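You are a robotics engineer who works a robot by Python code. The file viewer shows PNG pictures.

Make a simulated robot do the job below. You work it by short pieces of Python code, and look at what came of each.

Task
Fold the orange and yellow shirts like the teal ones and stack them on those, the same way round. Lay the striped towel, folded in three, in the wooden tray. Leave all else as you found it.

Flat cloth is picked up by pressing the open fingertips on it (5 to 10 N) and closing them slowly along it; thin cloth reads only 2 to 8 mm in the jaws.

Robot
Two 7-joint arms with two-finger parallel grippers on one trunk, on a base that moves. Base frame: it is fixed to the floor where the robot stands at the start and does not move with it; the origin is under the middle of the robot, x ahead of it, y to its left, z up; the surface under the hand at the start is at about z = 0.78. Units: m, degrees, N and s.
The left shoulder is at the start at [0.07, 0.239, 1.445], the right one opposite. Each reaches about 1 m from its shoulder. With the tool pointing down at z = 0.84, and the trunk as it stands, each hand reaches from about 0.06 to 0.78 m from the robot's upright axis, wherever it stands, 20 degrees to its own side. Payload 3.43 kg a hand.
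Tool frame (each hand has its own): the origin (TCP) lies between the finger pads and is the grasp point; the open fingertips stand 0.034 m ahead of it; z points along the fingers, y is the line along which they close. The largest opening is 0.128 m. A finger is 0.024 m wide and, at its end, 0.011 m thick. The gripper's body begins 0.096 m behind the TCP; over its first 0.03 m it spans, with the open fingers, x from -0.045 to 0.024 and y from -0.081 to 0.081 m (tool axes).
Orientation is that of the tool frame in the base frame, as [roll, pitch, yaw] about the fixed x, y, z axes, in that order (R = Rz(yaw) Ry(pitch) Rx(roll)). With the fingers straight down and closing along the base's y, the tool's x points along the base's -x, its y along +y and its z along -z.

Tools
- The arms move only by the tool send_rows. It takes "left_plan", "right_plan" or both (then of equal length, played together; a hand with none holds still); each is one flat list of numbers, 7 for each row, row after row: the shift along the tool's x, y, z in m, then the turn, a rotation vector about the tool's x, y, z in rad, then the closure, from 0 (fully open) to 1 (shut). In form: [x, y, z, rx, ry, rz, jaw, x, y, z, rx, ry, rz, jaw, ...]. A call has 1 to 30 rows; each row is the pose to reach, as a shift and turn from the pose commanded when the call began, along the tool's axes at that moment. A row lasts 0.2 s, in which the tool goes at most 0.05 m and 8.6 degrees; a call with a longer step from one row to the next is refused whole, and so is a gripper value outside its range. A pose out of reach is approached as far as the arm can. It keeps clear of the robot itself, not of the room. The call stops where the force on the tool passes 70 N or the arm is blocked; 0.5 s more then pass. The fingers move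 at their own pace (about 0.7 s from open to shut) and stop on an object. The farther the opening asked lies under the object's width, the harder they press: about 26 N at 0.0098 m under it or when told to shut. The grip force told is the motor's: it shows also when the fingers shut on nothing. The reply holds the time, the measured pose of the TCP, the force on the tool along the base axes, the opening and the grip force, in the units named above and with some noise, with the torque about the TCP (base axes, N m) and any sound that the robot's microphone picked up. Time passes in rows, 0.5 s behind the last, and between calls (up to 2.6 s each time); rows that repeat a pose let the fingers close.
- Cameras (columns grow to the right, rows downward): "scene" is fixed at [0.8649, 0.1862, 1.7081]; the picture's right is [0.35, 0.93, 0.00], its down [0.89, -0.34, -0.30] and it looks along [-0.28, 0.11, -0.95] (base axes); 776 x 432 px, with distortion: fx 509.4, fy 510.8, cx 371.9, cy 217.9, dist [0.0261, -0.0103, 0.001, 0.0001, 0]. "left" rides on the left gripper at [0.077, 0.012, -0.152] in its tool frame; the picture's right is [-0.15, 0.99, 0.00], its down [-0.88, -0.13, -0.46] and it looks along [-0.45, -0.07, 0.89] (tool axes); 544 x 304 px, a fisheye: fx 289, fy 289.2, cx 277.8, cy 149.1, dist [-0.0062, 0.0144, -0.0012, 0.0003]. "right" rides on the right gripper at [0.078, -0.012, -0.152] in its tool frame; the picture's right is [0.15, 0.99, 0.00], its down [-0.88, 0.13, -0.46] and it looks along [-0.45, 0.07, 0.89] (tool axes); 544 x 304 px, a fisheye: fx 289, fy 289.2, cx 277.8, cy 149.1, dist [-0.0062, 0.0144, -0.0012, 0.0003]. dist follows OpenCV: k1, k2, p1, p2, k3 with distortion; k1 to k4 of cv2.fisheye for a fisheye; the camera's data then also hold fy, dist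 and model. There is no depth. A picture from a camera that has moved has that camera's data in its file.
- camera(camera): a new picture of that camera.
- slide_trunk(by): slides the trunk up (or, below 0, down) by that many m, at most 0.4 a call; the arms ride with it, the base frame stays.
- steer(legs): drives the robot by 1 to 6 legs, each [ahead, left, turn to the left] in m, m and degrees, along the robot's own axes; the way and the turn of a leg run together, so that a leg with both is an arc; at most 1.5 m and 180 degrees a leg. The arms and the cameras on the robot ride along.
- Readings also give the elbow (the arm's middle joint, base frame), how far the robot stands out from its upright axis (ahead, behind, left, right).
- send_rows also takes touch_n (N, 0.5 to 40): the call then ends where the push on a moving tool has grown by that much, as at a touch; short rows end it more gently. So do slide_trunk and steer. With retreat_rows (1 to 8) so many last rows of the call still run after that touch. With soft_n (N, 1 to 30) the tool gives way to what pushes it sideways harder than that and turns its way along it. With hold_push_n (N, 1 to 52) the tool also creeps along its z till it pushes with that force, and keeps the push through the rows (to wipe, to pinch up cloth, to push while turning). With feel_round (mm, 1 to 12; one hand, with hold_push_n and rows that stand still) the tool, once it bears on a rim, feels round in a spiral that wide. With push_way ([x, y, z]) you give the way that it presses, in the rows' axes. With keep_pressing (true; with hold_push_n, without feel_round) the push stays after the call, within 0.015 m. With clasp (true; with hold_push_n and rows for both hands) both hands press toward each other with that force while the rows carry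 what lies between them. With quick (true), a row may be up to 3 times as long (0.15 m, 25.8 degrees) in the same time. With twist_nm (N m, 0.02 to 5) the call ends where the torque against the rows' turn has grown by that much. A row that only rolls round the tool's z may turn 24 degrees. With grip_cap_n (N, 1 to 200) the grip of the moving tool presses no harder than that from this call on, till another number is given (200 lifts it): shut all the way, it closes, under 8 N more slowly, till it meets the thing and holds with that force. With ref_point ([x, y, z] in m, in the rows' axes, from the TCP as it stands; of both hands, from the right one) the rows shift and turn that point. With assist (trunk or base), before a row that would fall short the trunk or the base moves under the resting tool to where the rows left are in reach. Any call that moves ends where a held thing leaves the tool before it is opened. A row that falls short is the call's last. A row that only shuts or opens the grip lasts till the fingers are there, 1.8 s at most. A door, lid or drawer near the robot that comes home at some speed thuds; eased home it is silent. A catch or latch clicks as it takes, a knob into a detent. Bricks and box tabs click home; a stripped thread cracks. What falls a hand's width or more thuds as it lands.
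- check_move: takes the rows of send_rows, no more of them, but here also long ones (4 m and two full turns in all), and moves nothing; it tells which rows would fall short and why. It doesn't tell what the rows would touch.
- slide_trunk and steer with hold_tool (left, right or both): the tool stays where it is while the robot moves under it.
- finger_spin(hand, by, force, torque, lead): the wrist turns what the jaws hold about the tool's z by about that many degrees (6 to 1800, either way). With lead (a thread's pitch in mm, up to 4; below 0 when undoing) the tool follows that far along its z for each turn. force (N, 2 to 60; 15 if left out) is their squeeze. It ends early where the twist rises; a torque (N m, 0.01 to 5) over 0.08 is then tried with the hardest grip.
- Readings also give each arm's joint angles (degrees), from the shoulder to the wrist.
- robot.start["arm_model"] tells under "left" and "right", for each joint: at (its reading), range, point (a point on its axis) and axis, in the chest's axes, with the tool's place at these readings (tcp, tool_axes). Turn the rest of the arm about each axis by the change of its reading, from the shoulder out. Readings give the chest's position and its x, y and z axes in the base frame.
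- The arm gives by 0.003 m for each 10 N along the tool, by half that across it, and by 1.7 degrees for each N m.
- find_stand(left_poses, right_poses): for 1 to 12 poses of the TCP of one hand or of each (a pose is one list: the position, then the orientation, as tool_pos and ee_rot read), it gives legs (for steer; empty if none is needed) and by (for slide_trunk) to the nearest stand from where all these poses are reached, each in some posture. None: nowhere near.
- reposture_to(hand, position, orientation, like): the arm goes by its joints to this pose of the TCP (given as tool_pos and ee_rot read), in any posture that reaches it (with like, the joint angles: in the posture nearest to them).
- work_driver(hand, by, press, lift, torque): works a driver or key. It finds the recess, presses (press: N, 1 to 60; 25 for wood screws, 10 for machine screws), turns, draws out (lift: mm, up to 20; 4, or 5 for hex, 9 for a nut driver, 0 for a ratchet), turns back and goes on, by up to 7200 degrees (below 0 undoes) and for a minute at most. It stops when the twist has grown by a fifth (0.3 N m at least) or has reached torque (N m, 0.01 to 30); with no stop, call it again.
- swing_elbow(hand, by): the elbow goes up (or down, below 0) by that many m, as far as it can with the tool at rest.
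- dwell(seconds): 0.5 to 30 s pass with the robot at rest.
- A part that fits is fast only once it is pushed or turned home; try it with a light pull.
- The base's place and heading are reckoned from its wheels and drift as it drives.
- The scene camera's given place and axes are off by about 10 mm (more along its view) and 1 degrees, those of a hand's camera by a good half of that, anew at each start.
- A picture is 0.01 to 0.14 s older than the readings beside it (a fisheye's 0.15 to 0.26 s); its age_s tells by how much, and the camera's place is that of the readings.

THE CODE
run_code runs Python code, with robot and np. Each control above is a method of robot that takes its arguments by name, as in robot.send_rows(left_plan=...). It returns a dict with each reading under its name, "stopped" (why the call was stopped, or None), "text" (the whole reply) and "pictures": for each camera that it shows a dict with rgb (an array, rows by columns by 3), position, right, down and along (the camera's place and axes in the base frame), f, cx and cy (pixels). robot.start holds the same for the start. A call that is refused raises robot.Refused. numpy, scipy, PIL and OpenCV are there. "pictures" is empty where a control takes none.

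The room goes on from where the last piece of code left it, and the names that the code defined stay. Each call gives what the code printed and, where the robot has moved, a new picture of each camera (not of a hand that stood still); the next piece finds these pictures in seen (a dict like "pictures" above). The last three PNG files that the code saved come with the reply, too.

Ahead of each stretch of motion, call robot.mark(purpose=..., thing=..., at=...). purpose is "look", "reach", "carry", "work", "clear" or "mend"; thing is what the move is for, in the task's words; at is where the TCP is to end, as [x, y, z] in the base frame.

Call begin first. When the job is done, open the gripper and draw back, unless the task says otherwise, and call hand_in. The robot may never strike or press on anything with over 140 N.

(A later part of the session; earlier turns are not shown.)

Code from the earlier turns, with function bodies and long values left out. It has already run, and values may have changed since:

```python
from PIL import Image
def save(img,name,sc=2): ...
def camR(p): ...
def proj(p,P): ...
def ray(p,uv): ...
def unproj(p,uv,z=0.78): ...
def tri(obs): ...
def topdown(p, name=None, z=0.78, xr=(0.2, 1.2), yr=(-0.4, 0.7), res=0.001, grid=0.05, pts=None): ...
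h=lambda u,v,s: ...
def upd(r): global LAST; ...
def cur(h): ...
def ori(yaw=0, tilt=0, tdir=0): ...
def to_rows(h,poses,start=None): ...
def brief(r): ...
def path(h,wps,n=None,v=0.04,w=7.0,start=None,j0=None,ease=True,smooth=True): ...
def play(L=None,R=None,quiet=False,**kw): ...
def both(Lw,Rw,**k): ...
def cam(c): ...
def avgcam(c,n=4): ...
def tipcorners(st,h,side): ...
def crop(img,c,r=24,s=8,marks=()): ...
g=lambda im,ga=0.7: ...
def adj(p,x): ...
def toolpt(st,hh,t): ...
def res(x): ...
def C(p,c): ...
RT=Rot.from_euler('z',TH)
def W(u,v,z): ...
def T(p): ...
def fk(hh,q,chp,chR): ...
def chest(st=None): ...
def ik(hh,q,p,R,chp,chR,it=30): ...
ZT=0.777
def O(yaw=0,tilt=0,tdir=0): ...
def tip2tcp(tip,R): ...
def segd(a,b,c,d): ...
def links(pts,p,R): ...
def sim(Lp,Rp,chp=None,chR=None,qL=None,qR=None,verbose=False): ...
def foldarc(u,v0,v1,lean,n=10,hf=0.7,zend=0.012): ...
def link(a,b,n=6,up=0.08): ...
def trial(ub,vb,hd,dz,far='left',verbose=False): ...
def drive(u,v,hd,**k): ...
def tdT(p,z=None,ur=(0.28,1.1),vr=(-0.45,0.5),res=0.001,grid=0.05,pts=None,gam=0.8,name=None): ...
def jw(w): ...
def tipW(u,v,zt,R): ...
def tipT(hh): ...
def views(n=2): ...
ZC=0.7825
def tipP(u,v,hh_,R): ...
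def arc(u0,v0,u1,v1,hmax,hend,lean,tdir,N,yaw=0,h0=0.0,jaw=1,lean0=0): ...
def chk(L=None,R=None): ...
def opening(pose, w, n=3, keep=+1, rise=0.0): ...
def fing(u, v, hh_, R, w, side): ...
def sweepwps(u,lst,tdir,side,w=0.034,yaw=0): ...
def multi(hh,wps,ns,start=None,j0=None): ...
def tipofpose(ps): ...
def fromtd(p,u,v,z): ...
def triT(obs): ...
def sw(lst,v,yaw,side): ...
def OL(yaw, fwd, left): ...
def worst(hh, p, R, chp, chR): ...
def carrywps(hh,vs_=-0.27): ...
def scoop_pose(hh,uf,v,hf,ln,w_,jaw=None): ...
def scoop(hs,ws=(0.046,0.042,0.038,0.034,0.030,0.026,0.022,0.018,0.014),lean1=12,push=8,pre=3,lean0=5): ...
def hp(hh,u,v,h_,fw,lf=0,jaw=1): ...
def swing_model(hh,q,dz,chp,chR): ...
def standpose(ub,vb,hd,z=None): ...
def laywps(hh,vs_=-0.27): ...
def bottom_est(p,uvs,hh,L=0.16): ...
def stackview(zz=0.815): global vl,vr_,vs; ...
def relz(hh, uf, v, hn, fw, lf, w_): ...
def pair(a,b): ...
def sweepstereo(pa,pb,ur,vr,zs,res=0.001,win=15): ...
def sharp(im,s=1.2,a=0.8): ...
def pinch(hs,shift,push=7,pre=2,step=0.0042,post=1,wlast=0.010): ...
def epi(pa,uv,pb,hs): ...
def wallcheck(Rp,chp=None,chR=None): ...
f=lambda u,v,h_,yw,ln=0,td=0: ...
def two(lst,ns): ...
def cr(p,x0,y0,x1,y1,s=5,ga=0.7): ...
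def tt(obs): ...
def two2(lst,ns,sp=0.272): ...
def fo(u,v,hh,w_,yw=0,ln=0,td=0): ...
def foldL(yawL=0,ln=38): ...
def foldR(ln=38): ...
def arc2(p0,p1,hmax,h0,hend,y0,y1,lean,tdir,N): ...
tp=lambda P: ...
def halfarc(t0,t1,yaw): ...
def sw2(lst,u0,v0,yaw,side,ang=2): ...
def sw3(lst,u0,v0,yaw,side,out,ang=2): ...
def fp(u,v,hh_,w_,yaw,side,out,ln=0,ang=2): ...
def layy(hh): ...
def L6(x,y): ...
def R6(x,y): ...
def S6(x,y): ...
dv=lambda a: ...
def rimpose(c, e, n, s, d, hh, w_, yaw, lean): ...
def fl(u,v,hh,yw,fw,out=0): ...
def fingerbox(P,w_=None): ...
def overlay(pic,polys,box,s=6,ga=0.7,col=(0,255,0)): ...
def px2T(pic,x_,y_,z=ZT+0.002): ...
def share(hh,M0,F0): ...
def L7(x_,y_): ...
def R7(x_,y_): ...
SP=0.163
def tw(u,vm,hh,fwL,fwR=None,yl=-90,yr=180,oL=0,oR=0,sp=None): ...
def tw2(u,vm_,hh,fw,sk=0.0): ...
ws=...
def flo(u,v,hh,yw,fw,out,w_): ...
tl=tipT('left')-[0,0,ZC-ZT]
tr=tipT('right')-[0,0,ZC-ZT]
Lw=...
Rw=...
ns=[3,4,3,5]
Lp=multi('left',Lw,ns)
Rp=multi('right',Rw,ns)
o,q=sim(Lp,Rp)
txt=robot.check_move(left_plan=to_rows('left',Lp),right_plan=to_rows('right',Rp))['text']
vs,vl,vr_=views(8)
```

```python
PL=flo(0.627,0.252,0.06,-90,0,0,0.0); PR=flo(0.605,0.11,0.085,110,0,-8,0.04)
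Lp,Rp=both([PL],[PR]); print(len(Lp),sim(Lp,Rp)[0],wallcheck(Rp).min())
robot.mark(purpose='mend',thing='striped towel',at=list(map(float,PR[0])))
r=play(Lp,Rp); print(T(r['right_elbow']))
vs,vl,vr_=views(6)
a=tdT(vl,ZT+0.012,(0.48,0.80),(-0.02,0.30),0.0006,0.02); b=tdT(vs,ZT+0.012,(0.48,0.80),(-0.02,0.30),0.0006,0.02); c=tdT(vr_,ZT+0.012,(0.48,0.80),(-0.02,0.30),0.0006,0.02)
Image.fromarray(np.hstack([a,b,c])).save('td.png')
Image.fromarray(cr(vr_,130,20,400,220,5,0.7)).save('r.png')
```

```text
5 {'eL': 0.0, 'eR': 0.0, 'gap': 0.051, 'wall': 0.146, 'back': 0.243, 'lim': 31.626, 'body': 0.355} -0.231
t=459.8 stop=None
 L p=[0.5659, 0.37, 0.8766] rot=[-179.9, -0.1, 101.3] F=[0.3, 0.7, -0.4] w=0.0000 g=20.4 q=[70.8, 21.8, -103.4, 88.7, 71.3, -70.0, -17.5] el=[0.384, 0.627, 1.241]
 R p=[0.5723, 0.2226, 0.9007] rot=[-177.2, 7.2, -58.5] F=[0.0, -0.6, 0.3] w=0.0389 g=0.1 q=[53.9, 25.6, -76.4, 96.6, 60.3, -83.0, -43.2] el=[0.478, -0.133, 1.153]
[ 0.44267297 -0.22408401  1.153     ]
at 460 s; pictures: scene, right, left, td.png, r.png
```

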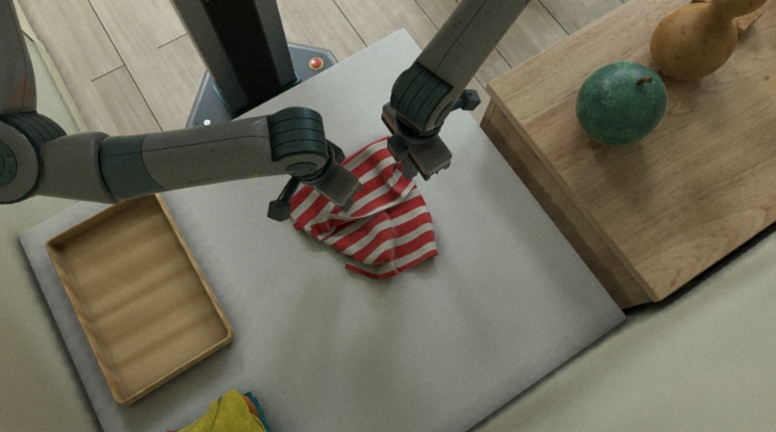

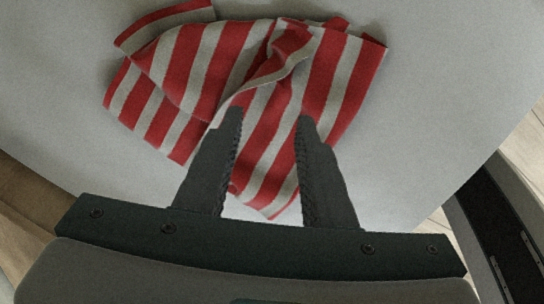

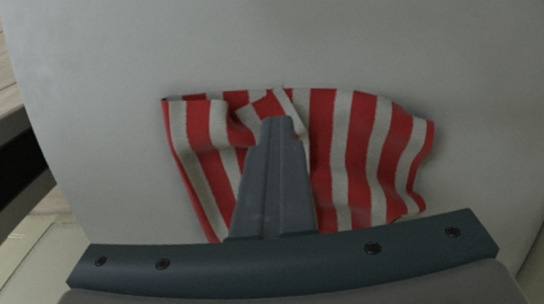

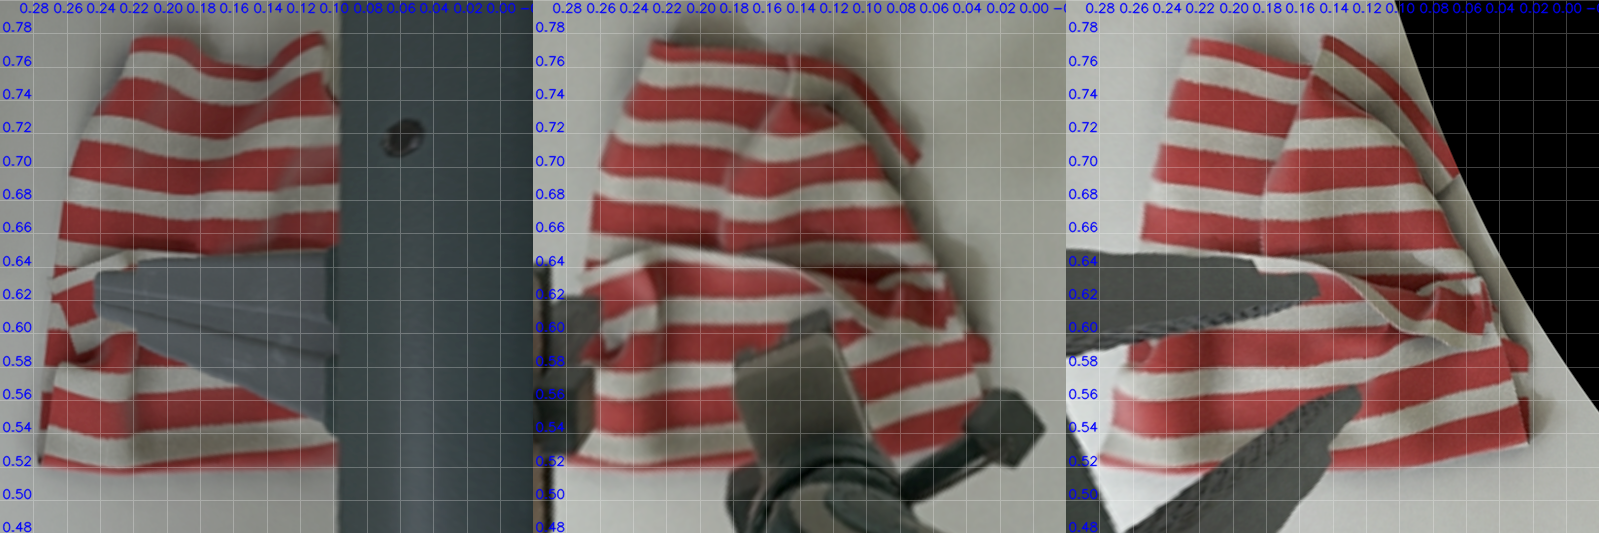

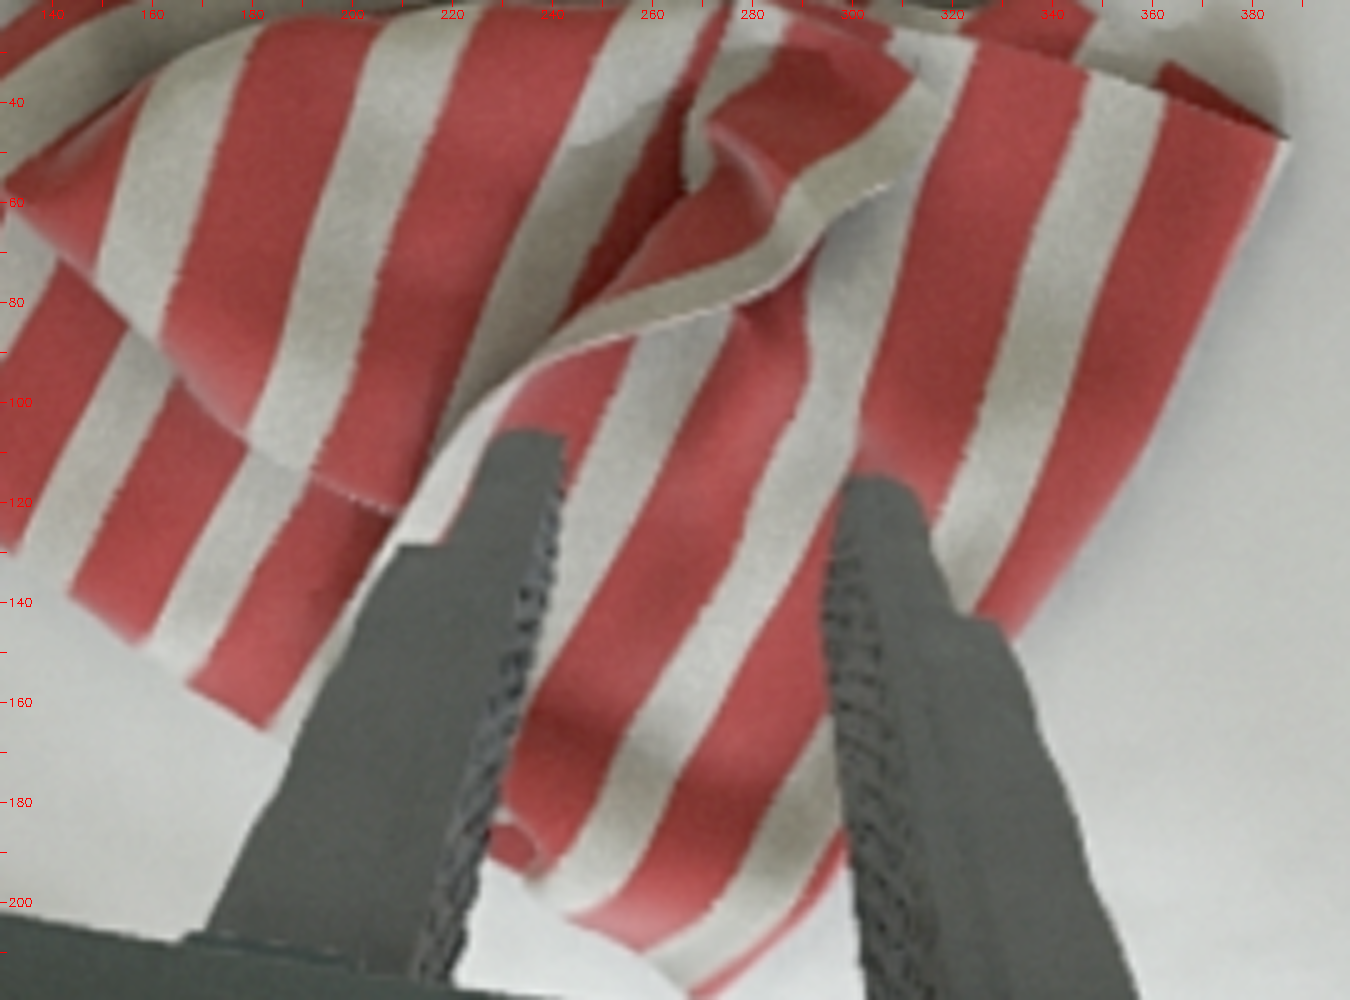

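```python
Image.fromarray(cr(vs,285,185,375,285,9,0.7)).save('s.png')
Image.fromarray(cr(vr_,230,5,390,110,8,0.7)).save('r.png')
zs=np.arange(ZT,ZT+0.06,0.002)
def hmap(pa,pb,ur,vr,win=13):
    Z,cf=sweepstereo(pa,pb,ur,vr,zs,0.001,win)
    print('      '+' '.join('%4.0f'%(1000*(vr[1]-0.001*j)) for j in range(0,Z.shape[1],10)))
    for i in range(0,Z.shape[0],10):
        print('%.3f '%(ur[1]-0.001*i)+' '.join(('%4.0f'%((Z[i,j]-ZC)*1000) if cf[i,j]>0.8 else '   .') for j in range(0,Z.shape[1],10)))
hmap(vs,vr_,(0.52,0.79),(0.01,0.17))
hmap(vs,vl,(0.50,0.79),(0.10,0.29))
```

```text
170  160  150  140  130  120  110  100   90   80   70   60   50   40   30   20
0.790    9   11   23   27   35    .    .    .    .    .    .    .    .    .    .    .
0.780   -5    .    .    .    .    .    .    .    .    .    .    .    .    .    .    .
0.770   -5    .    .    .    .    .    .    .    .    .    .    .    .    .    .    .
0.760   -5    .    .    .   25    .    .    .    .    .    .    .    .    .    .    .
0.750   -5    .    .    .    .    .    5    .    .    .    .    .    .    .    .    .
0.740    .    .    .    .    .    .    3    .    .    .    .    .    .    .    .    .
0.730    .    .    .   25    .    .   11    5    .    .    .    .    .    .    .    .
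0.720    .    .    .   27   25    .    9    5    .    .    .    .    .    .    .    .
0.710    .    .   21   21   15   13    9    5    .    .    .    .    .    .    .    .
0.700    .    .   21    .    .    .   -1    1    3    .    .    .    .    .    .    .
0.690   13   13   11    5    3    1   -1    1    3    .    .    .    .    .    .    .
0.680   13   13   11    3    1    1   -1    1    1    .    .    .    .    .    .    .
0.670    9    9    5    1    1   -1   -1    1    1   -1    .    .    .    .    .    .
0.660    .    .    .    .    .    .   -5   -5   -5   -5   -5    .    .    .    .    .
0.650    3    .    .    .    .    .    .   -5   -5   -5   -5    .    .    .    .    .
0.640    3    5    5    3    .    .    .    .    .    .    .    .    .    .    .    .
0.630    1    1    3    1   -5   -5   -5    .    .    .    .   -5    .    .    .    .
0.620    .    .    .    .    .   -5   -5    .    .    .   -5   -5   -5    .    .    .
0.610   -5   -5    .    .    .    .   -5   -5    1    1   -5   -5    .    .    .    .
0.600    .    .    .    .    .    .   -5    .    .   -3   -5   -5    .   -5    .    .
0.590    .    .    .    .    .    .    .    .    .    .    .    .    .    .    .    .
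0.580    .    .    .    .    .    .    .    .    .    .    .    .    .    .    .    .
0.570    .    .    .    .    .    .    .    .    .    .    .    .    .    .    .    .
0.560    .    .    .    .    .    .    .    .    .    .    .    .    .    .    .    .
0.550    .    .    .    .    .    .    .    .    .    .    .    .    .    .    .    .
0.540    .    .    .    .    .    .    .    .    .    .    .    .    .    .    .    .
0.530    .    .    .    .    .    .    .    .    .    .    .    .    .    .    .    .
       290  280  270  260  250  240  230  220  210  200  190  180  170  160  150  140  130  120  110
0.790    .    .    .    .    1   -5    1    9    5    5    5    7    7    1    1   -3   -5    .    .
0.780    .    .    .    .    .    .    .    .    5    3    7    5    .   -1   -3   -5    .    .    .
0.770    .    .    .   17    .    .    .    .    .    .    .    .   -1   -3    .   -5    .    .    .
0.760    .    .    .   19    .    .    .   15   15    .    .    .   -3   -3    .   -3    .    .    .
0.750    .    .    .   21    .    .    .   15    .    .    .   -1   -3   -3   -3    .    .    .    .
0.740    .    .    .   31    .    .   13   15    .    .    .   -3   -3    .    .    .    .    .    .
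0.730    .    .   13    .    .    .   11    9    .   47   -3   -5   -3    .    .   27   25    .    .
0.720    .    .   13    .    .    9    9    .    1   49   -5   -3    .    .    .   27   25   21    .
0.710    .    .   15   15    .    9    9    3   53   -3   -5   -3    .   21   23   23   17   13    9
0.700    .    .    .    .    .    1    .    .   -3   -5   -5    .    .    .   23    .    .    .    .
0.690    .    .    .    .    3    1   -3   -5   -5   -5    .    .   15   17    .    .   -3   -3   -1
0.680    .    9    .    .    1   -1   -3   -3   -5   -5   -3    .   15   17   13    .   -5   -1   -1
0.670    .    9    9    9    1   -1   -3   -3   -3   -5    .    .   13   11    .   -5    .   -1   -1
0.660    .    9    .    .   -5   -5   -5   -5   -1   -1    .    .    .    .    .    .    .    .   -5
0.650    .    .    .    .    .    .    .   -3    1    3    .    .    .    .    .    .    .    .    .
0.640    .    .    .    .    .    .    .    .    .    .    .    .    .    .    .    .    .    .    .
0.630    .    .    .    .    .    .    .    .    .    .    .    .    .    .    .    .    .    .    .
0.620    .    .    .    .    .    .    .    .    .    .    .    .    .    .    .    .    .    .    .
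0.610    .    .    .    .    .    .    .    .    .    .    .    .    .    .    .    .    .    .    .
0.600   49    .    .    .    .    .    .    .    .    .    .    .    .    .    .    .    .    .    .
0.590   49    .    .    .    .    .    .    .    .    .    .    .    .    .    .    .    .    .    .
0.580    .    .    .    .    .   17    .    .    .    .    .    .    .    .    .    .    .    .    .
0.570    .    .    .    .   17   11   21    .    .   31    .    .    .    .    .    .    .    .    .
0.560    .   45    .    .    .   15   27   21   29   29   29   33    .    .    .    .    .    .    .
0.550    .    .    .    .    .   29   23   21   23   25   25   29    .    .    .    .    .    .    .
0.540    .    .    .    .    9   29   23   19   23   23   23   25    .    .    .    .    .    .    .
0.530    .    .    .    .   29   25   23   23   21   21   21    .    .    .    .    .    .    .    .
0.520    .    .    .   13   23   25   23   21   21   21    .    .    .    .    .    .    .    .    .
0.510    .    .    .    3   15   23   21   21   19   15    .    .    .    .    .    .    .    .    .
at 460 s; pictures: s.png, r.png
```

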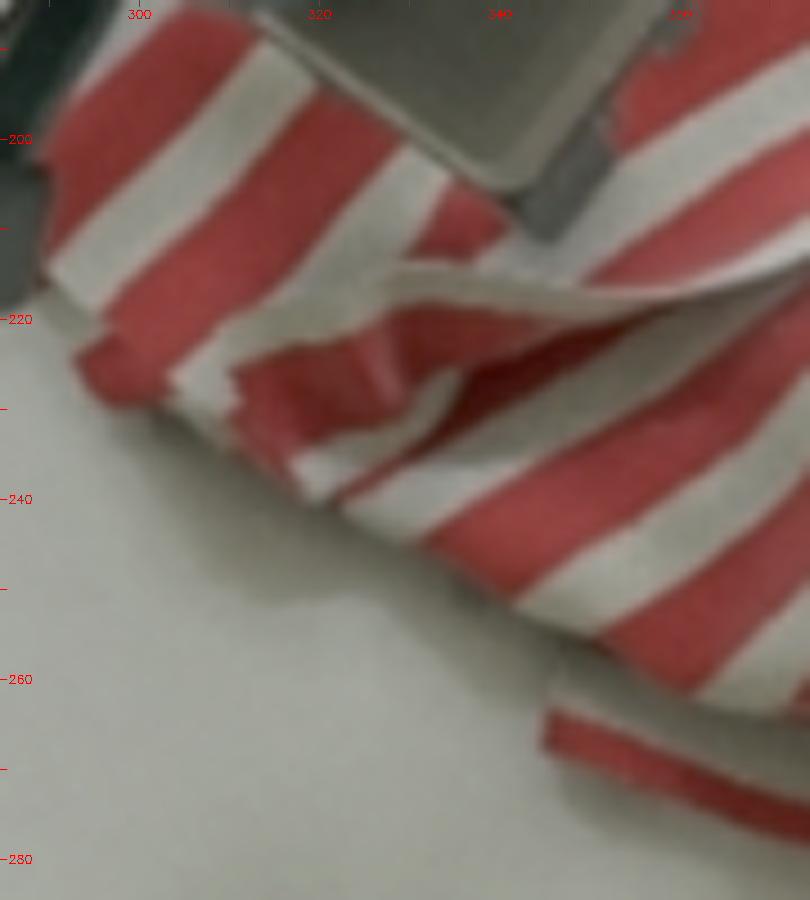

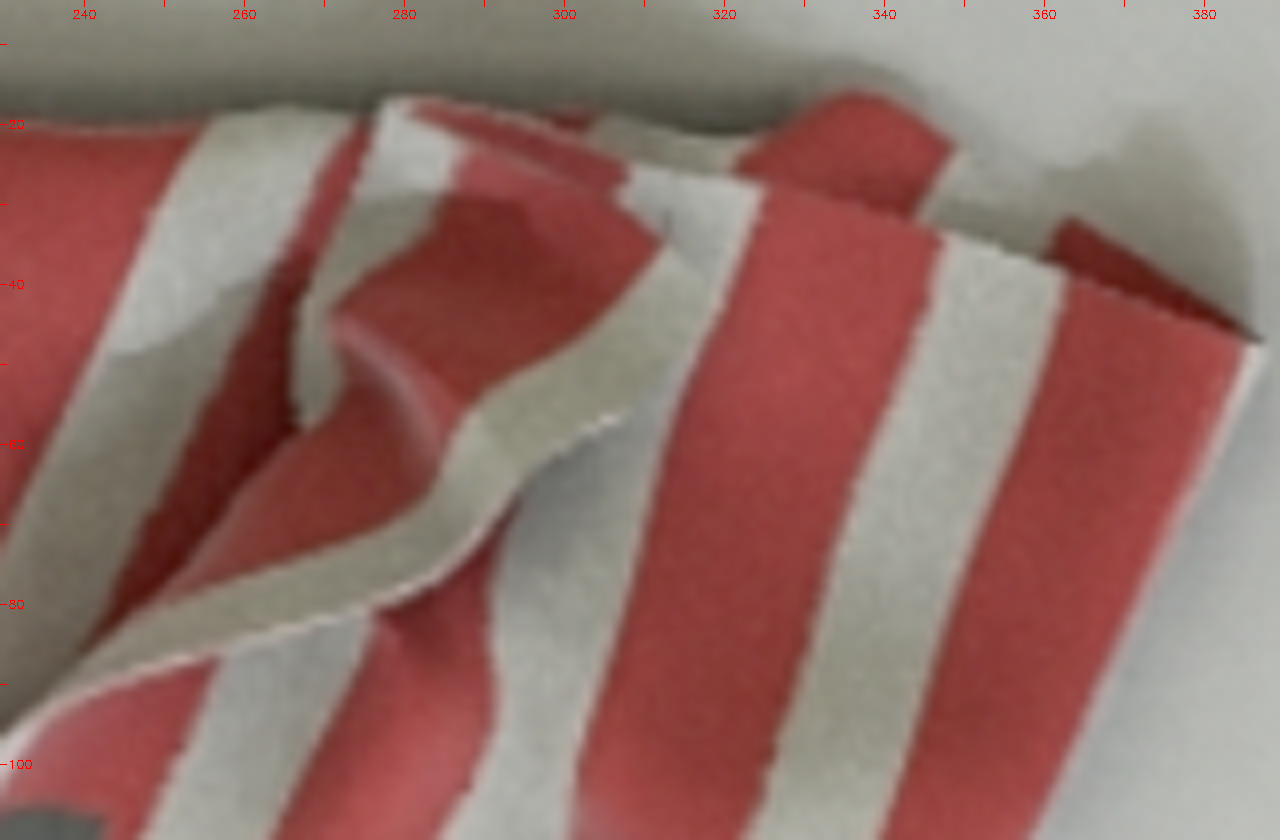

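```python
def shifted(p,dvv=-0.008,du=0.0):
    q_=dict(p); q_['position']=np.array(p['position'])+RT.apply([du,dvv,0]); return q_
vs2=shifted(vs)
R8=lambda x_,y_:(230+x_/8-0.5,5+y_/8-0.5); S9=lambda x_,y_:(285+x_/9-0.5,185+y_/9-0.5)
for nm,a,b in [('Bred',(665,245),(232,372)),('bend',(385,100),(315,500)),('bendred',(455,145),(290,457)),('pleat',(328,315),(395,412)),('pleatedge',(440,470),(375,320)),('red4w',(1062,272),(48,272)),('red3w',(945,235),(100,320)),('red3w2',(765,187),(172,372)),('lowred',(205,128),(420,540)),('lump',(865,92),(78,370))]:
    print(nm,triT([(vr_,R8(*a)),(vs2,S9(*b))]))
hmap(vs2,vr_,(0.52,0.79),(0.01,0.17))
hmap(vs2,vl,(0.50,0.79),(0.10,0.29))
```

```text
Bred (array([0.6004, 0.0482, 0.003 ]), [array([-0.1, -3.4]), array([ 0.7, -1.5])])
bend (array([0.6354, 0.0487, 0.0064]), [array([ 0.4, -3. ]), array([ 0.9, -1.1])])
bendred (array([0.6266, 0.0485, 0.0138]), [array([ 0.3, -3. ]), array([ 0.8, -1.2])])
pleat (array([0.6302, 0.0716, 0.0171]), [array([-0.3, -3.1]), array([ 0.6, -1.4])])
pleatedge (array([0.6134, 0.0774, 0.03  ]), [array([-1.3, -4.2]), array([ 0.4, -2. ])])
red4w (array([0.5622, 0.0259, 0.01  ]), [array([-0.4, -3.9]), array([ 0.6, -1.7])])
red3w (array([ 0.5693,  0.0311, -0.0152]), [array([ 0.1, -3.7]), array([ 0.9, -1.6])])
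red3w2 (array([ 0.5927,  0.0372, -0.0019]), [array([ 0.3, -2.8]), array([ 0.8, -1.1])])
lowred (array([ 0.6521,  0.0632, -0.0031]), [array([ 0.2, -2.5]), array([ 0.7, -1. ])])
lump (array([0.5953, 0.0198, 0.0376]), [array([ 1.1, -2.8]), array([ 1. , -0.8])])
       170  160  150  140  130  120  110  100   90   80   70   60   50   40   30   20
0.790    7    9   21    .   33    .    .    .    .    .    .    .    .    .    .    .
0.780    .    .    .    .    .    .    .    .    .    .    .    .    .    .    .    .
0.770    .    .    .    .    .    .    .    .    .    .    .    .    .    .    .    .
0.760    .    .    .    .    .    .    .    .    .    .    .    .    .    .    .    .
0.750    .    .    .    .    .    .    .    .    .    .    .    .    .    .    .    .
0.740    .    .    .    .    .    .    .    .    .    .    .    .    .    .    .    .
0.730    .    .    .    .    .    .    .    .    .    .    .    .    .    .    .    .
0.720    .    .    .   27   27   23    .    .    .    .    .    .    .    .    .    .
0.710    .    .   21   23   19   17   13    .    .    .    .    .    .    .    .    .
0.700    .    .   23   23    .    .    .    .    .    .    .    .    .    .    .    .
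0.690   11   13   15   13    5    3    1    3    .    .    .    .    .    .    .    .
0.680   11   13   15   13    5    1    1    1    3    .    .    .    .    .    .    .
0.670    9    9   11    7    3    1    1   -1    3    .    .    .    .    .    .    .
0.660    .    .    .    .    .    .    .    .   -5   -5    .    .    .    .    .    .
0.650   -1   -1   -5    .    .    .    .   -5   -5   -5   -5    .    .    .    .    .
0.640    1   -1   -5    .    .    .    .    .   -5    .    .    .    .    .    .    .
0.630    1   -1   -5    .    .    .    .    .   -5   -5    .    .    .    .    .    .
0.620   -5   -5    .    .    .    .    .    .    .    .    .    .    .    .    .    .
0.610   -5   -5   -5    .    .    .    .    .    .    .    .    .    .    .    .    .
0.600   -5   -5   -5    .    .    .    .    .    .    .    .    .    .    .    .    .
0.590   -5    .    .    .    .    .    .    .    .    .    .    .    .    .    .    .
0.580    .    .    .    .    .    .    .   -1   -1   -5   -5    .    .    .    .    .
0.570    .    .    .    .    .    .    .    .   -3   -5   -5    .    .    .    .    .
0.560    .    .    .    .    .    .    .    .   -5   -5   -5    .    .    .    .    .
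0.550    .    .    .    .    .    .    .    .    .   -5   -5   -5    .    .    .    .
0.540    .    .    .    .    .    .    .    .    .   -5   -5   -5    .    .    .    .
0.530    .    .    .    .    .    .    .    .    .    .    .    .    .    .    .    .
       290  280  270  260  250  240  230  220  210  200  190  180  170  160  150  140  130  120  110
0.790    .    .    .    .   -5   -5    7    9    9    5    5    5   -1   -3   -5   -5   -5    .    .
0.780    .    .    .    .   -5   -5    7    9    .    3    3    5    .    .   -5   -5    .    .    .
0.770    .    .    .    .    9   53    .    .    .    .    .    .   -3   -5   -5    .    .    .    .
0.760    .    .    .    3    9    .   11   13   15    .    .    .   -3   -5   -5    .    .    .    .
0.750    .    .    .   11   11    .    .   13   13    .    .   -3   -5   -5   -5    .    .    .    .
0.740    .    .    .    7    .    .    9   13    .    .    .   -3   -5   -5    .    .    .    .    .
0.730    .    .    .   -1    .    .    9    9    .   47   -5   -5   -5    .    .    .    .    .    .
0.720    .    .   -3   -3    .    .    9    7    .   49   -5   -5   -5    .    .   27   29    .    .
0.710    .    .   -5   -3   -3    .    7    .   53   -5   -5   -5    .    .   23   25   21   17   11
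0.700    .    .   -5   -3   -3    1    .    .   -5   -5   -5   -5    .    .   23    .    .    .    .
0.690    .    .   -5   -3   -1   -1   -3   -5   -5   -5   -5    .    .   15   15   13    3    3    1
0.680    .   -5   -5   -5   -3   -3   -5   -5   -5   -5   -5    .   13   15   15   13    5    3    1
0.670    .   -5   -5   -5   -5   -3   -5   -5   -5   -5   -5    .   11   11   11    .    .    1    1
0.660    .   -5   -5   -5   -5   -5   -5   -5   -5   -3   -1    .    .    .    .    .    .    .   -3
0.650    .    .   -5   -5   -5   -5   -5   -5   -3   -1    1    .    .    .    .    .    .    .    .
0.640    .    .   -5   -5   -5   23    .    .    .    .    .    .    .   -1    .    .    .    .    .
0.630    .    .    .   -5   -5    .    .    .    .    .    .    .    .    .    .    .    .    .    .
0.620    .    .    .    .   -3    .    .    .    .    .    .    .    .    .    .    .    .    .    .
0.610    .    .    .    .    .    .    .    .    .    .    .    .    .    .    .    .    .    .    .
0.600   33    .    .    .   -3    5    7    .    .    .    .    .    .    .    .    .    .    .    .
0.590   33    .    .    .   -3    7    5   45    .    .    .    .    .    .    .    .    .    .    .
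0.580    .    .    .    .    .    7    5   37    .    .    .    .    .    .    .    .    .    .    .
0.570    .    .    .    .    .    7    7    5    5   27   15    .    .    .    .    .    .    .    .
0.560    .   31    .    .    .    7   13   11    5   25   15   23    .    .    .    .    .    .    .
0.550    .    .    .    .    .    1   17   13   11   19   17   21   27    .    .    .    .    .    .
0.540    .    .    .    .    .    .    .   11   11   17   17   17    .    .    .    .    .    .    .
0.530    .    .    .    .   -5    .   21   17   17   17   17   17    .    .    .    .    .    .    .
0.520    .    .    .    .    .   31   21   17   17   17   15    .    .    .    .    .    .    .    .
0.510    .    .    .    .   21   23   19   17   15   17    .    .    .    .    .    .    .    .    .
at 460 s; pictures: none, as the robot has not moved
```

```python
Lw=[flo(0.572,0.236,0.024,-90,4,0,0),flo(0.575,0.237,0.006,-90,4,0,0),flo(0.612,0.250,0.004,-90,4,0,0),flo(0.652,0.268,0.004,-90,4,0,0),flo(0.68,0.272,0.04,-90,4,0,0),flo(0.735,0.25,0.095,-90,4,0,0.03)]
Rw=[flo(0.572,0.074,0.030,105,6,0,0),flo(0.577,0.071,0.007,100,6,0,0),flo(0.622,0.062,0.007,100,6,0,0),flo(0.672,0.042,0.010,100,6,0,0),flo(0.69,0.04,0.045,105,6,0,0),flo(0.70,0.085,0.105,115,4,-6,0.03)]
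ns=[3,2,4,4,2,3]
Lp=multi('left',Lw,ns); Rp=multi('right',Rw,ns)
o,q=sim(Lp,Rp); print(o,wallcheck(Rp).min())
txt=robot.check_move(left_plan=to_rows('left',Lp),right_plan=to_rows('right',Rp))['text']; print(txt)
if 'every row is in reach' in txt:
    robot.mark(purpose='mend',thing='striped towel',at=list(map(float,Rw[3][0])))
    r=play(Lp,Rp); print(T(r['right_elbow']))
    vs,vl,vr_=views(6)
    a=tdT(vl,ZT+0.006,(0.48,0.82),(-0.02,0.30),0.0006,0.02); b=tdT(shifted(vs),ZT+0.006,(0.48,0.82),(-0.02,0.30),0.0006,0.02); c=tdT(vr_,ZT+0.006,(0.48,0.82),(-0.02,0.30),0.0006,0.02)
    Image.fromarray(np.hstack([a,b,c])).save('td.png')
    save(g(vl['rgb'],0.7),'l.png',2); save(g(vr_['rgb'],0.7),'r.png',2)
```

```text
{'eL': 0.0, 'eR': 0.0, 'gap': 0.055, 'wall': 0.131, 'back': 0.249, 'lim': 31.036, 'body': 0.308} -0.243
every row is in reach
t=463.9 stop=None
 L p=[0.6688, 0.3886, 0.9119] rot=[175.9, 0.0, 101.3] F=[-0.5, 1.1, 0.4] w=0.0304 g=0.0 q=[74.4, 16.9, -100.6, 72.4, 75.7, -69.1, -30.0] el=[0.408, 0.596, 1.264]
 R p=[0.6677, 0.2166, 0.9215] rot=[-173.9, 3.9, -53.7] F=[-0.5, -0.4, 0.3] w=0.0304 g=0.1 q=[59.3, 23.4, -75.0, 83.7, 61.8, -81.2, -57.8] el=[0.5, -0.114, 1.183]
[ 0.46796947 -0.20976314  1.183     ]
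at 464 s; pictures: scene, right, left, td.png, l.png, r.png
```

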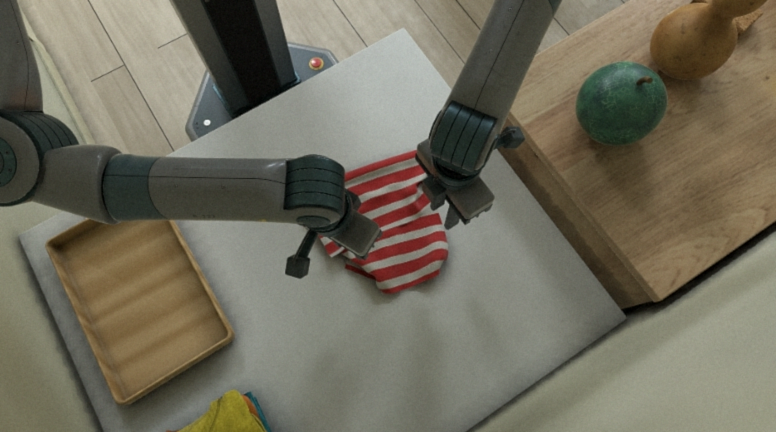

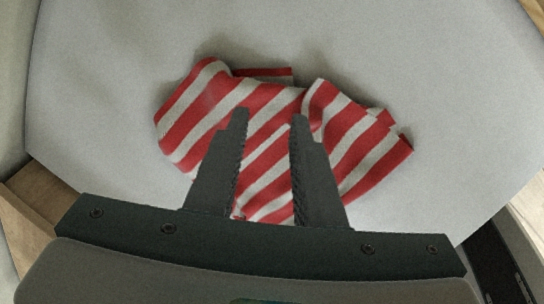

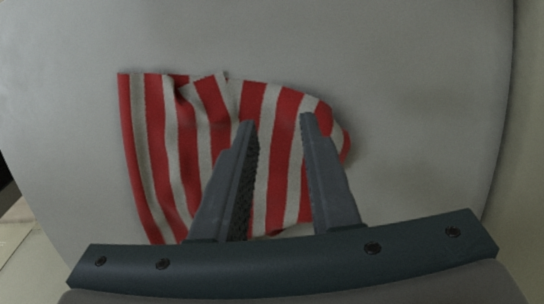

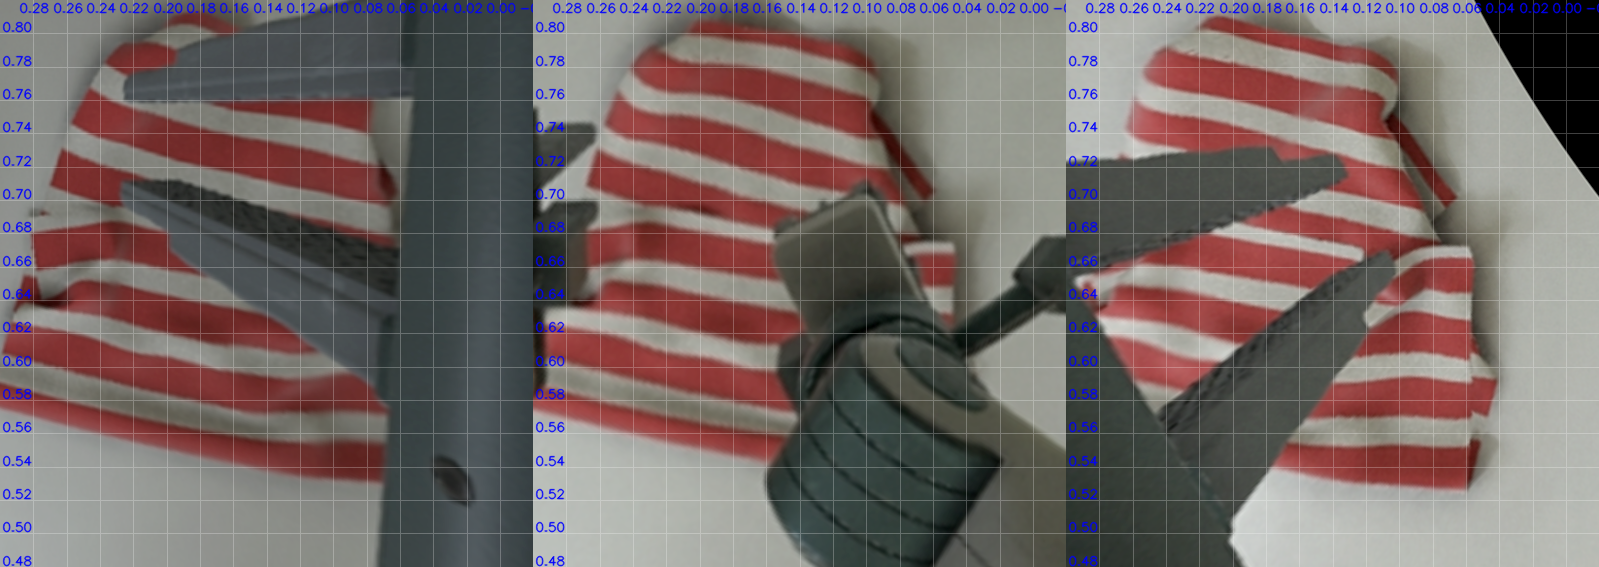

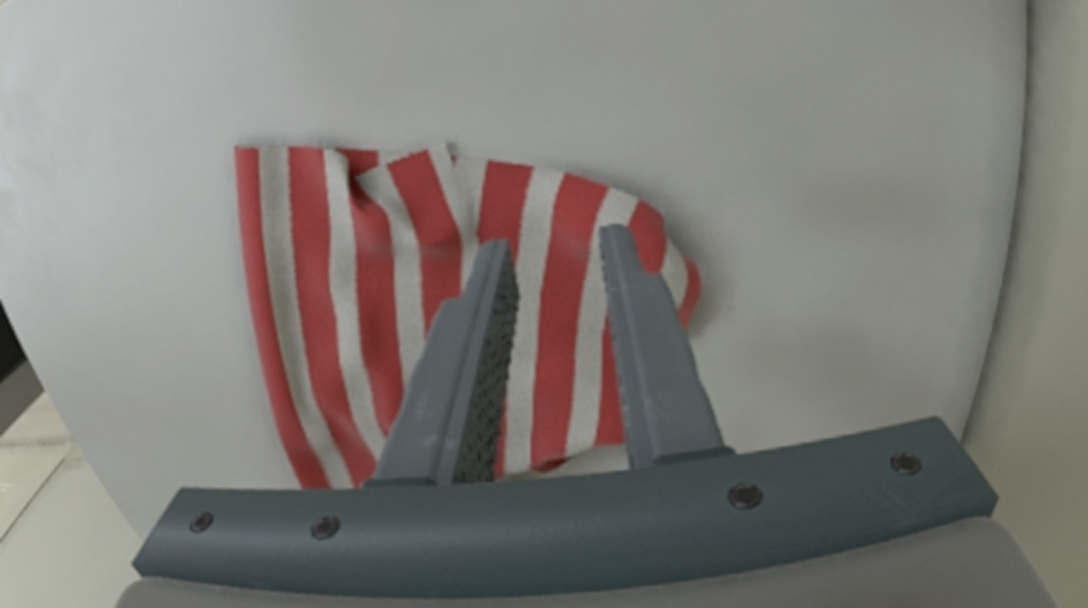

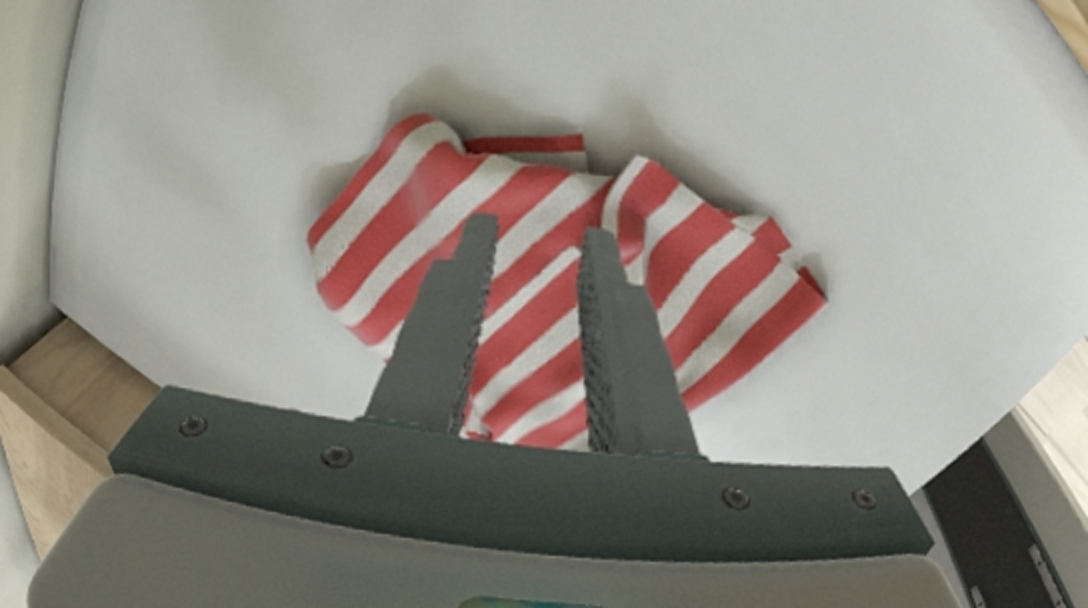

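```python
cD=px2T(vr_,291.5,67); d2=px2T(vr_,245,68.5); print(cD,d2,np.degrees(np.arctan2(*(d2-cD)[::-1])))
aD=np.degrees(np.arctan2(*(d2-cD)[::-1])); eD=dv(aD); nD=dv(aD+90)
PR=rimpose(cD,eD,nD,0.0245,0.016,0.04,0.043,90+aD,0)
PL=flo(0.615,0.255,0.035,-100,0,0,0)
Lp,Rp=both([PL],[PR]); print(len(Lp),sim(Lp,Rp)[0],wallcheck(Rp).min())
robot.mark(purpose='reach',thing='striped towel',at=list(map(float,PR[0])))
r=play(Lp,Rp); print(T(r['right_elbow']))
vr0=vr_
vs,vl,vr_=views(6)
PRg=rimpose(cD,eD,nD,0.0245,0.014,-0.001,0.043,90+aD,0)
Image.fromarray(overlay(vr_,fingerbox(PRg),(150,50,370,200),6)).save('r.png')
Image.fromarray(cr(vr0,190,45,330,115,8)).save('r0.png')
```

```text
[0.70040251 0.06640648] [0.74072371 0.09580536] 36.0964261487914
5 {'eL': 0.0, 'eR': 0.0, 'gap': 0.057, 'wall': 0.17, 'back': 0.263, 'lim': 34.208, 'body': 0.362} -0.207
t=465.4 stop=None
 L p=[0.553, 0.371, 0.8508] rot=[180.0, 0.1, 91.2] F=[0.6, 0.0, 0.0] w=0.0000 g=20.3 q=[69.5, 21.8, -105.9, 88.7, 69.7, -67.0, -26.2] el=[0.38, 0.627, 1.231]
 R p=[0.6877, 0.2228, 0.8564] rot=[-180.0, 0.0, -42.6] F=[-0.2, -0.4, 0.8] w=0.0413 g=0.0 q=[59.4, 15.2, -79.8, 65.5, 62.1, -79.2, -75.8] el=[0.501, -0.053, 1.173]
[ 0.4809028 -0.1501416  1.173    ]
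at 465 s; pictures: scene, right, left, r.png, r0.png
```

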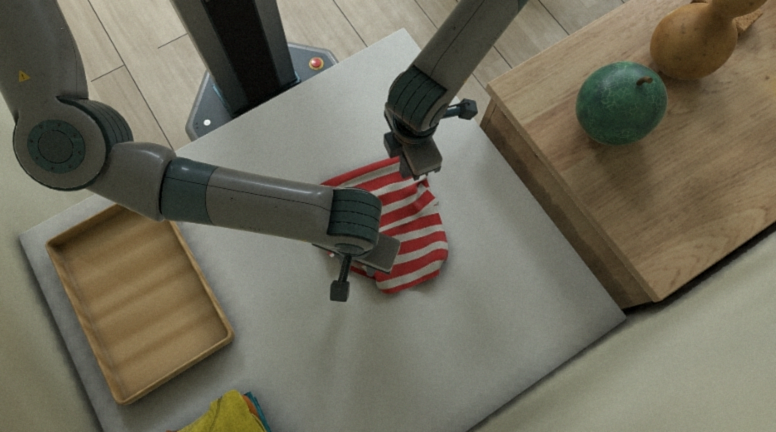

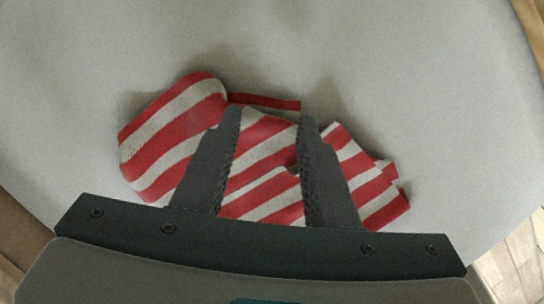

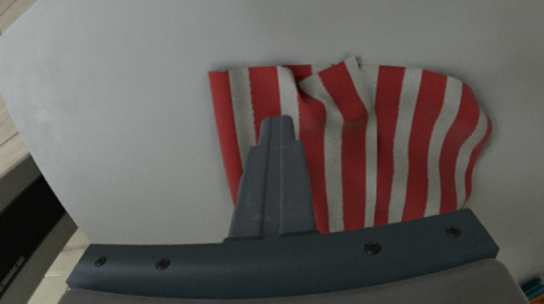

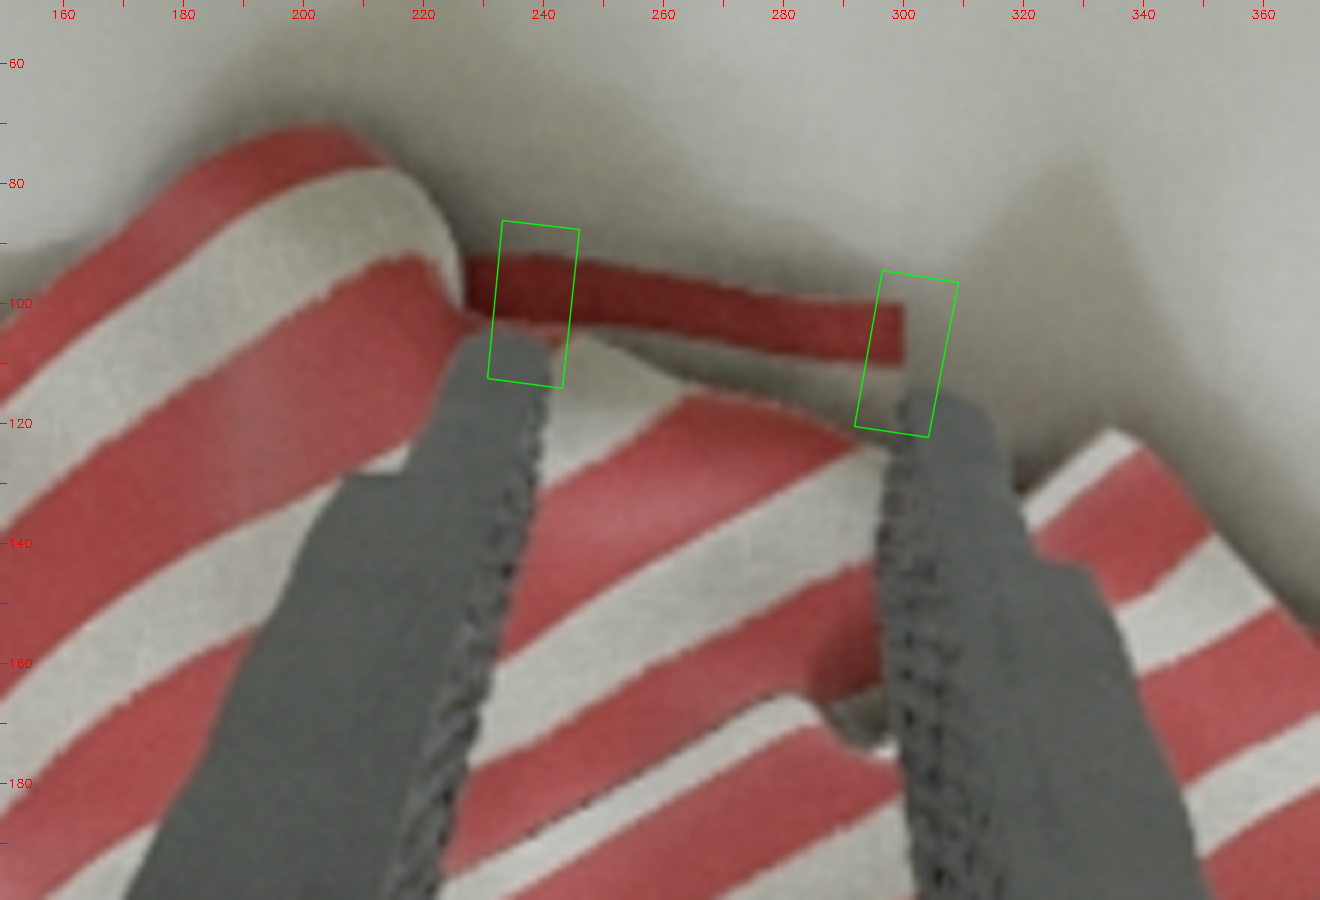

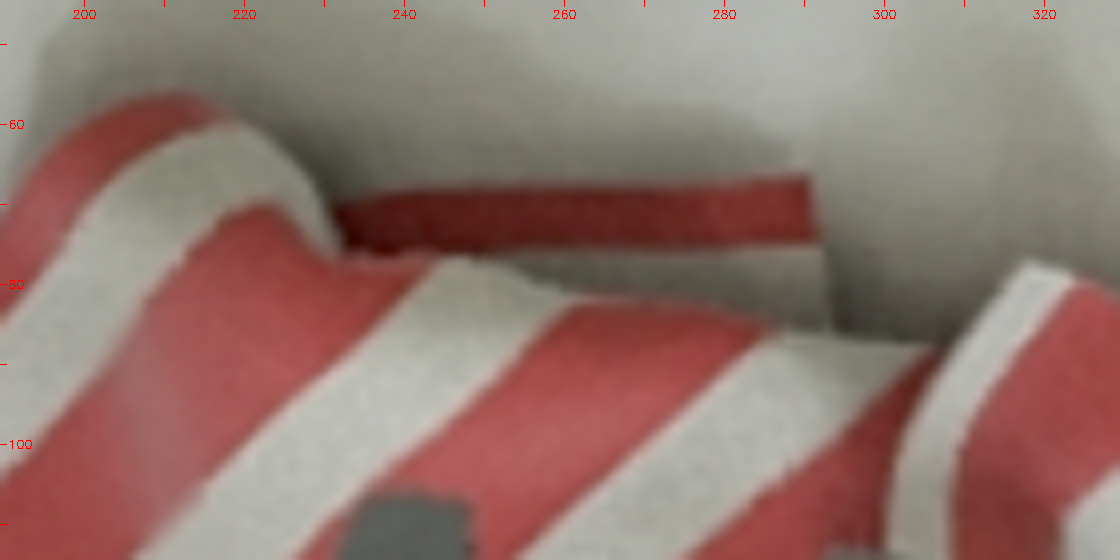

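```python
cD=px2T(vr_,300.3,100.2); d2=px2T(vr_,245,92); aD=np.degrees(np.arctan2(*(d2-cD)[::-1])); eD=dv(aD); nD=dv(aD+90); print(cD,aD)
q0=cD+0.006*eD-0.001*nD
Rw=[flo(q0[0]+0.003,q0[1]-0.003,0.02,90+aD,0,0,0.0),flo(q0[0],q0[1],-0.0005,90+aD,0,0,0)]
Lw=[flo(0.613,0.256,0.018,-100,0,0,0),flo(0.612,0.256,0.002,-100,0,0,0)]
robot.mark(purpose='mend',thing='striped towel',at=list(map(float,Rw[-1][0])))
r=play(multi('left',Lw,[3,2]),multi('right',Rw,[3,2]))
R1=[flo(q0[0]+0.022,q0[1]-0.022,-0.0005,90+aD+12,0,0,0),flo(0.750,0.036,-0.0005,168,0,0,0)]
L1=[flo(0.597,0.260,0.002,-98,0,0,0),flo(0.565,0.266,0.002,-92,0,0,0)]
Lp=[cur('left')+(1,)]*2+multi('left',L1,[4,6]); Rp=[cur('right')+(1,)]*2+multi('right',R1,[4,6])
print(sim(Lp,Rp)[0])
r=play(Lp,Rp,hold_push_n=4); print(tipT('left')-[0,0,ZC-ZT],tipT('right')-[0,0,ZC-ZT])
vs,vl,vr_=views(6)
def td3(ur,vr,z=ZT+0.004,res=0.0006,name='td.png'):
    a=tdT(vl,z,ur,vr,res,0.02); b=tdT(shifted(vs),z,ur,vr,res,0.02); c=tdT(vr_,z,ur,vr,res,0.02)
    Image.fromarray(np.hstack([a,b,c])).save(name)
td3((0.46,0.82),(-0.01,0.33))
save(g(vl['rgb'],0.7),'l.png',2); save(g(vr_['rgb'],0.7),'r.png',2)
```

```text
[0.70222922 0.06171722] 35.39522170825742
t=466.8 stop=None
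 L p=[0.5506, 0.3708, 0.8186] rot=[-179.8, 0.1, 91.2] F=[0.4, -0.2, 0.3] w=0.0000 g=20.8 q=[66.7, 20.7, -106.4, 85.1, 68.2, -64.9, -27.5] el=[0.375, 0.618, 1.211]
 R p=[0.6821, 0.2018, 0.8161] rot=[179.8, 0.0, -43.3] F=[-0.1, 0.1, 1.2] w=0.0000 g=21.0 q=[56.3, 16.1, -80.1, 63.4, 60.6, -75.7, -77.2] el=[0.489, -0.062, 1.154]
{'eL': 0.0, 'eR': 0.0, 'gap': 0.085, 'wall': 0.216, 'back': 0.207, 'lim': 36.205, 'body': 0.317}
t=469.7 stop=None
 L p=[0.5024, 0.371, 0.816] rot=[179.3, 0.0, 99.5] F=[2.1, 0.0, 6.2] w=0.0000 g=20.6 q=[64.3, 24.3, -106.3, 94.5, 61.4, -66.8, -11.9] el=[0.356, 0.64, 1.2]
 R p=[0.7278, 0.1824, 0.8154] rot=[-179.8, 0.0, -0.9] F=[-0.8, -0.2, 3.5] w=0.0000 g=20.4 q=[59.5, 14.2, -82.4, 51.6, 66.4, -71.5, -128.5] el=[0.5, -0.045, 1.172]
[ 5.65771997e-01  2.65351648e-01 -4.97462568e-04] [ 0.74945701  0.03637051 -0.00109979]
at 470 s; pictures: scene, right, left, td.png, l.png, r.png
```

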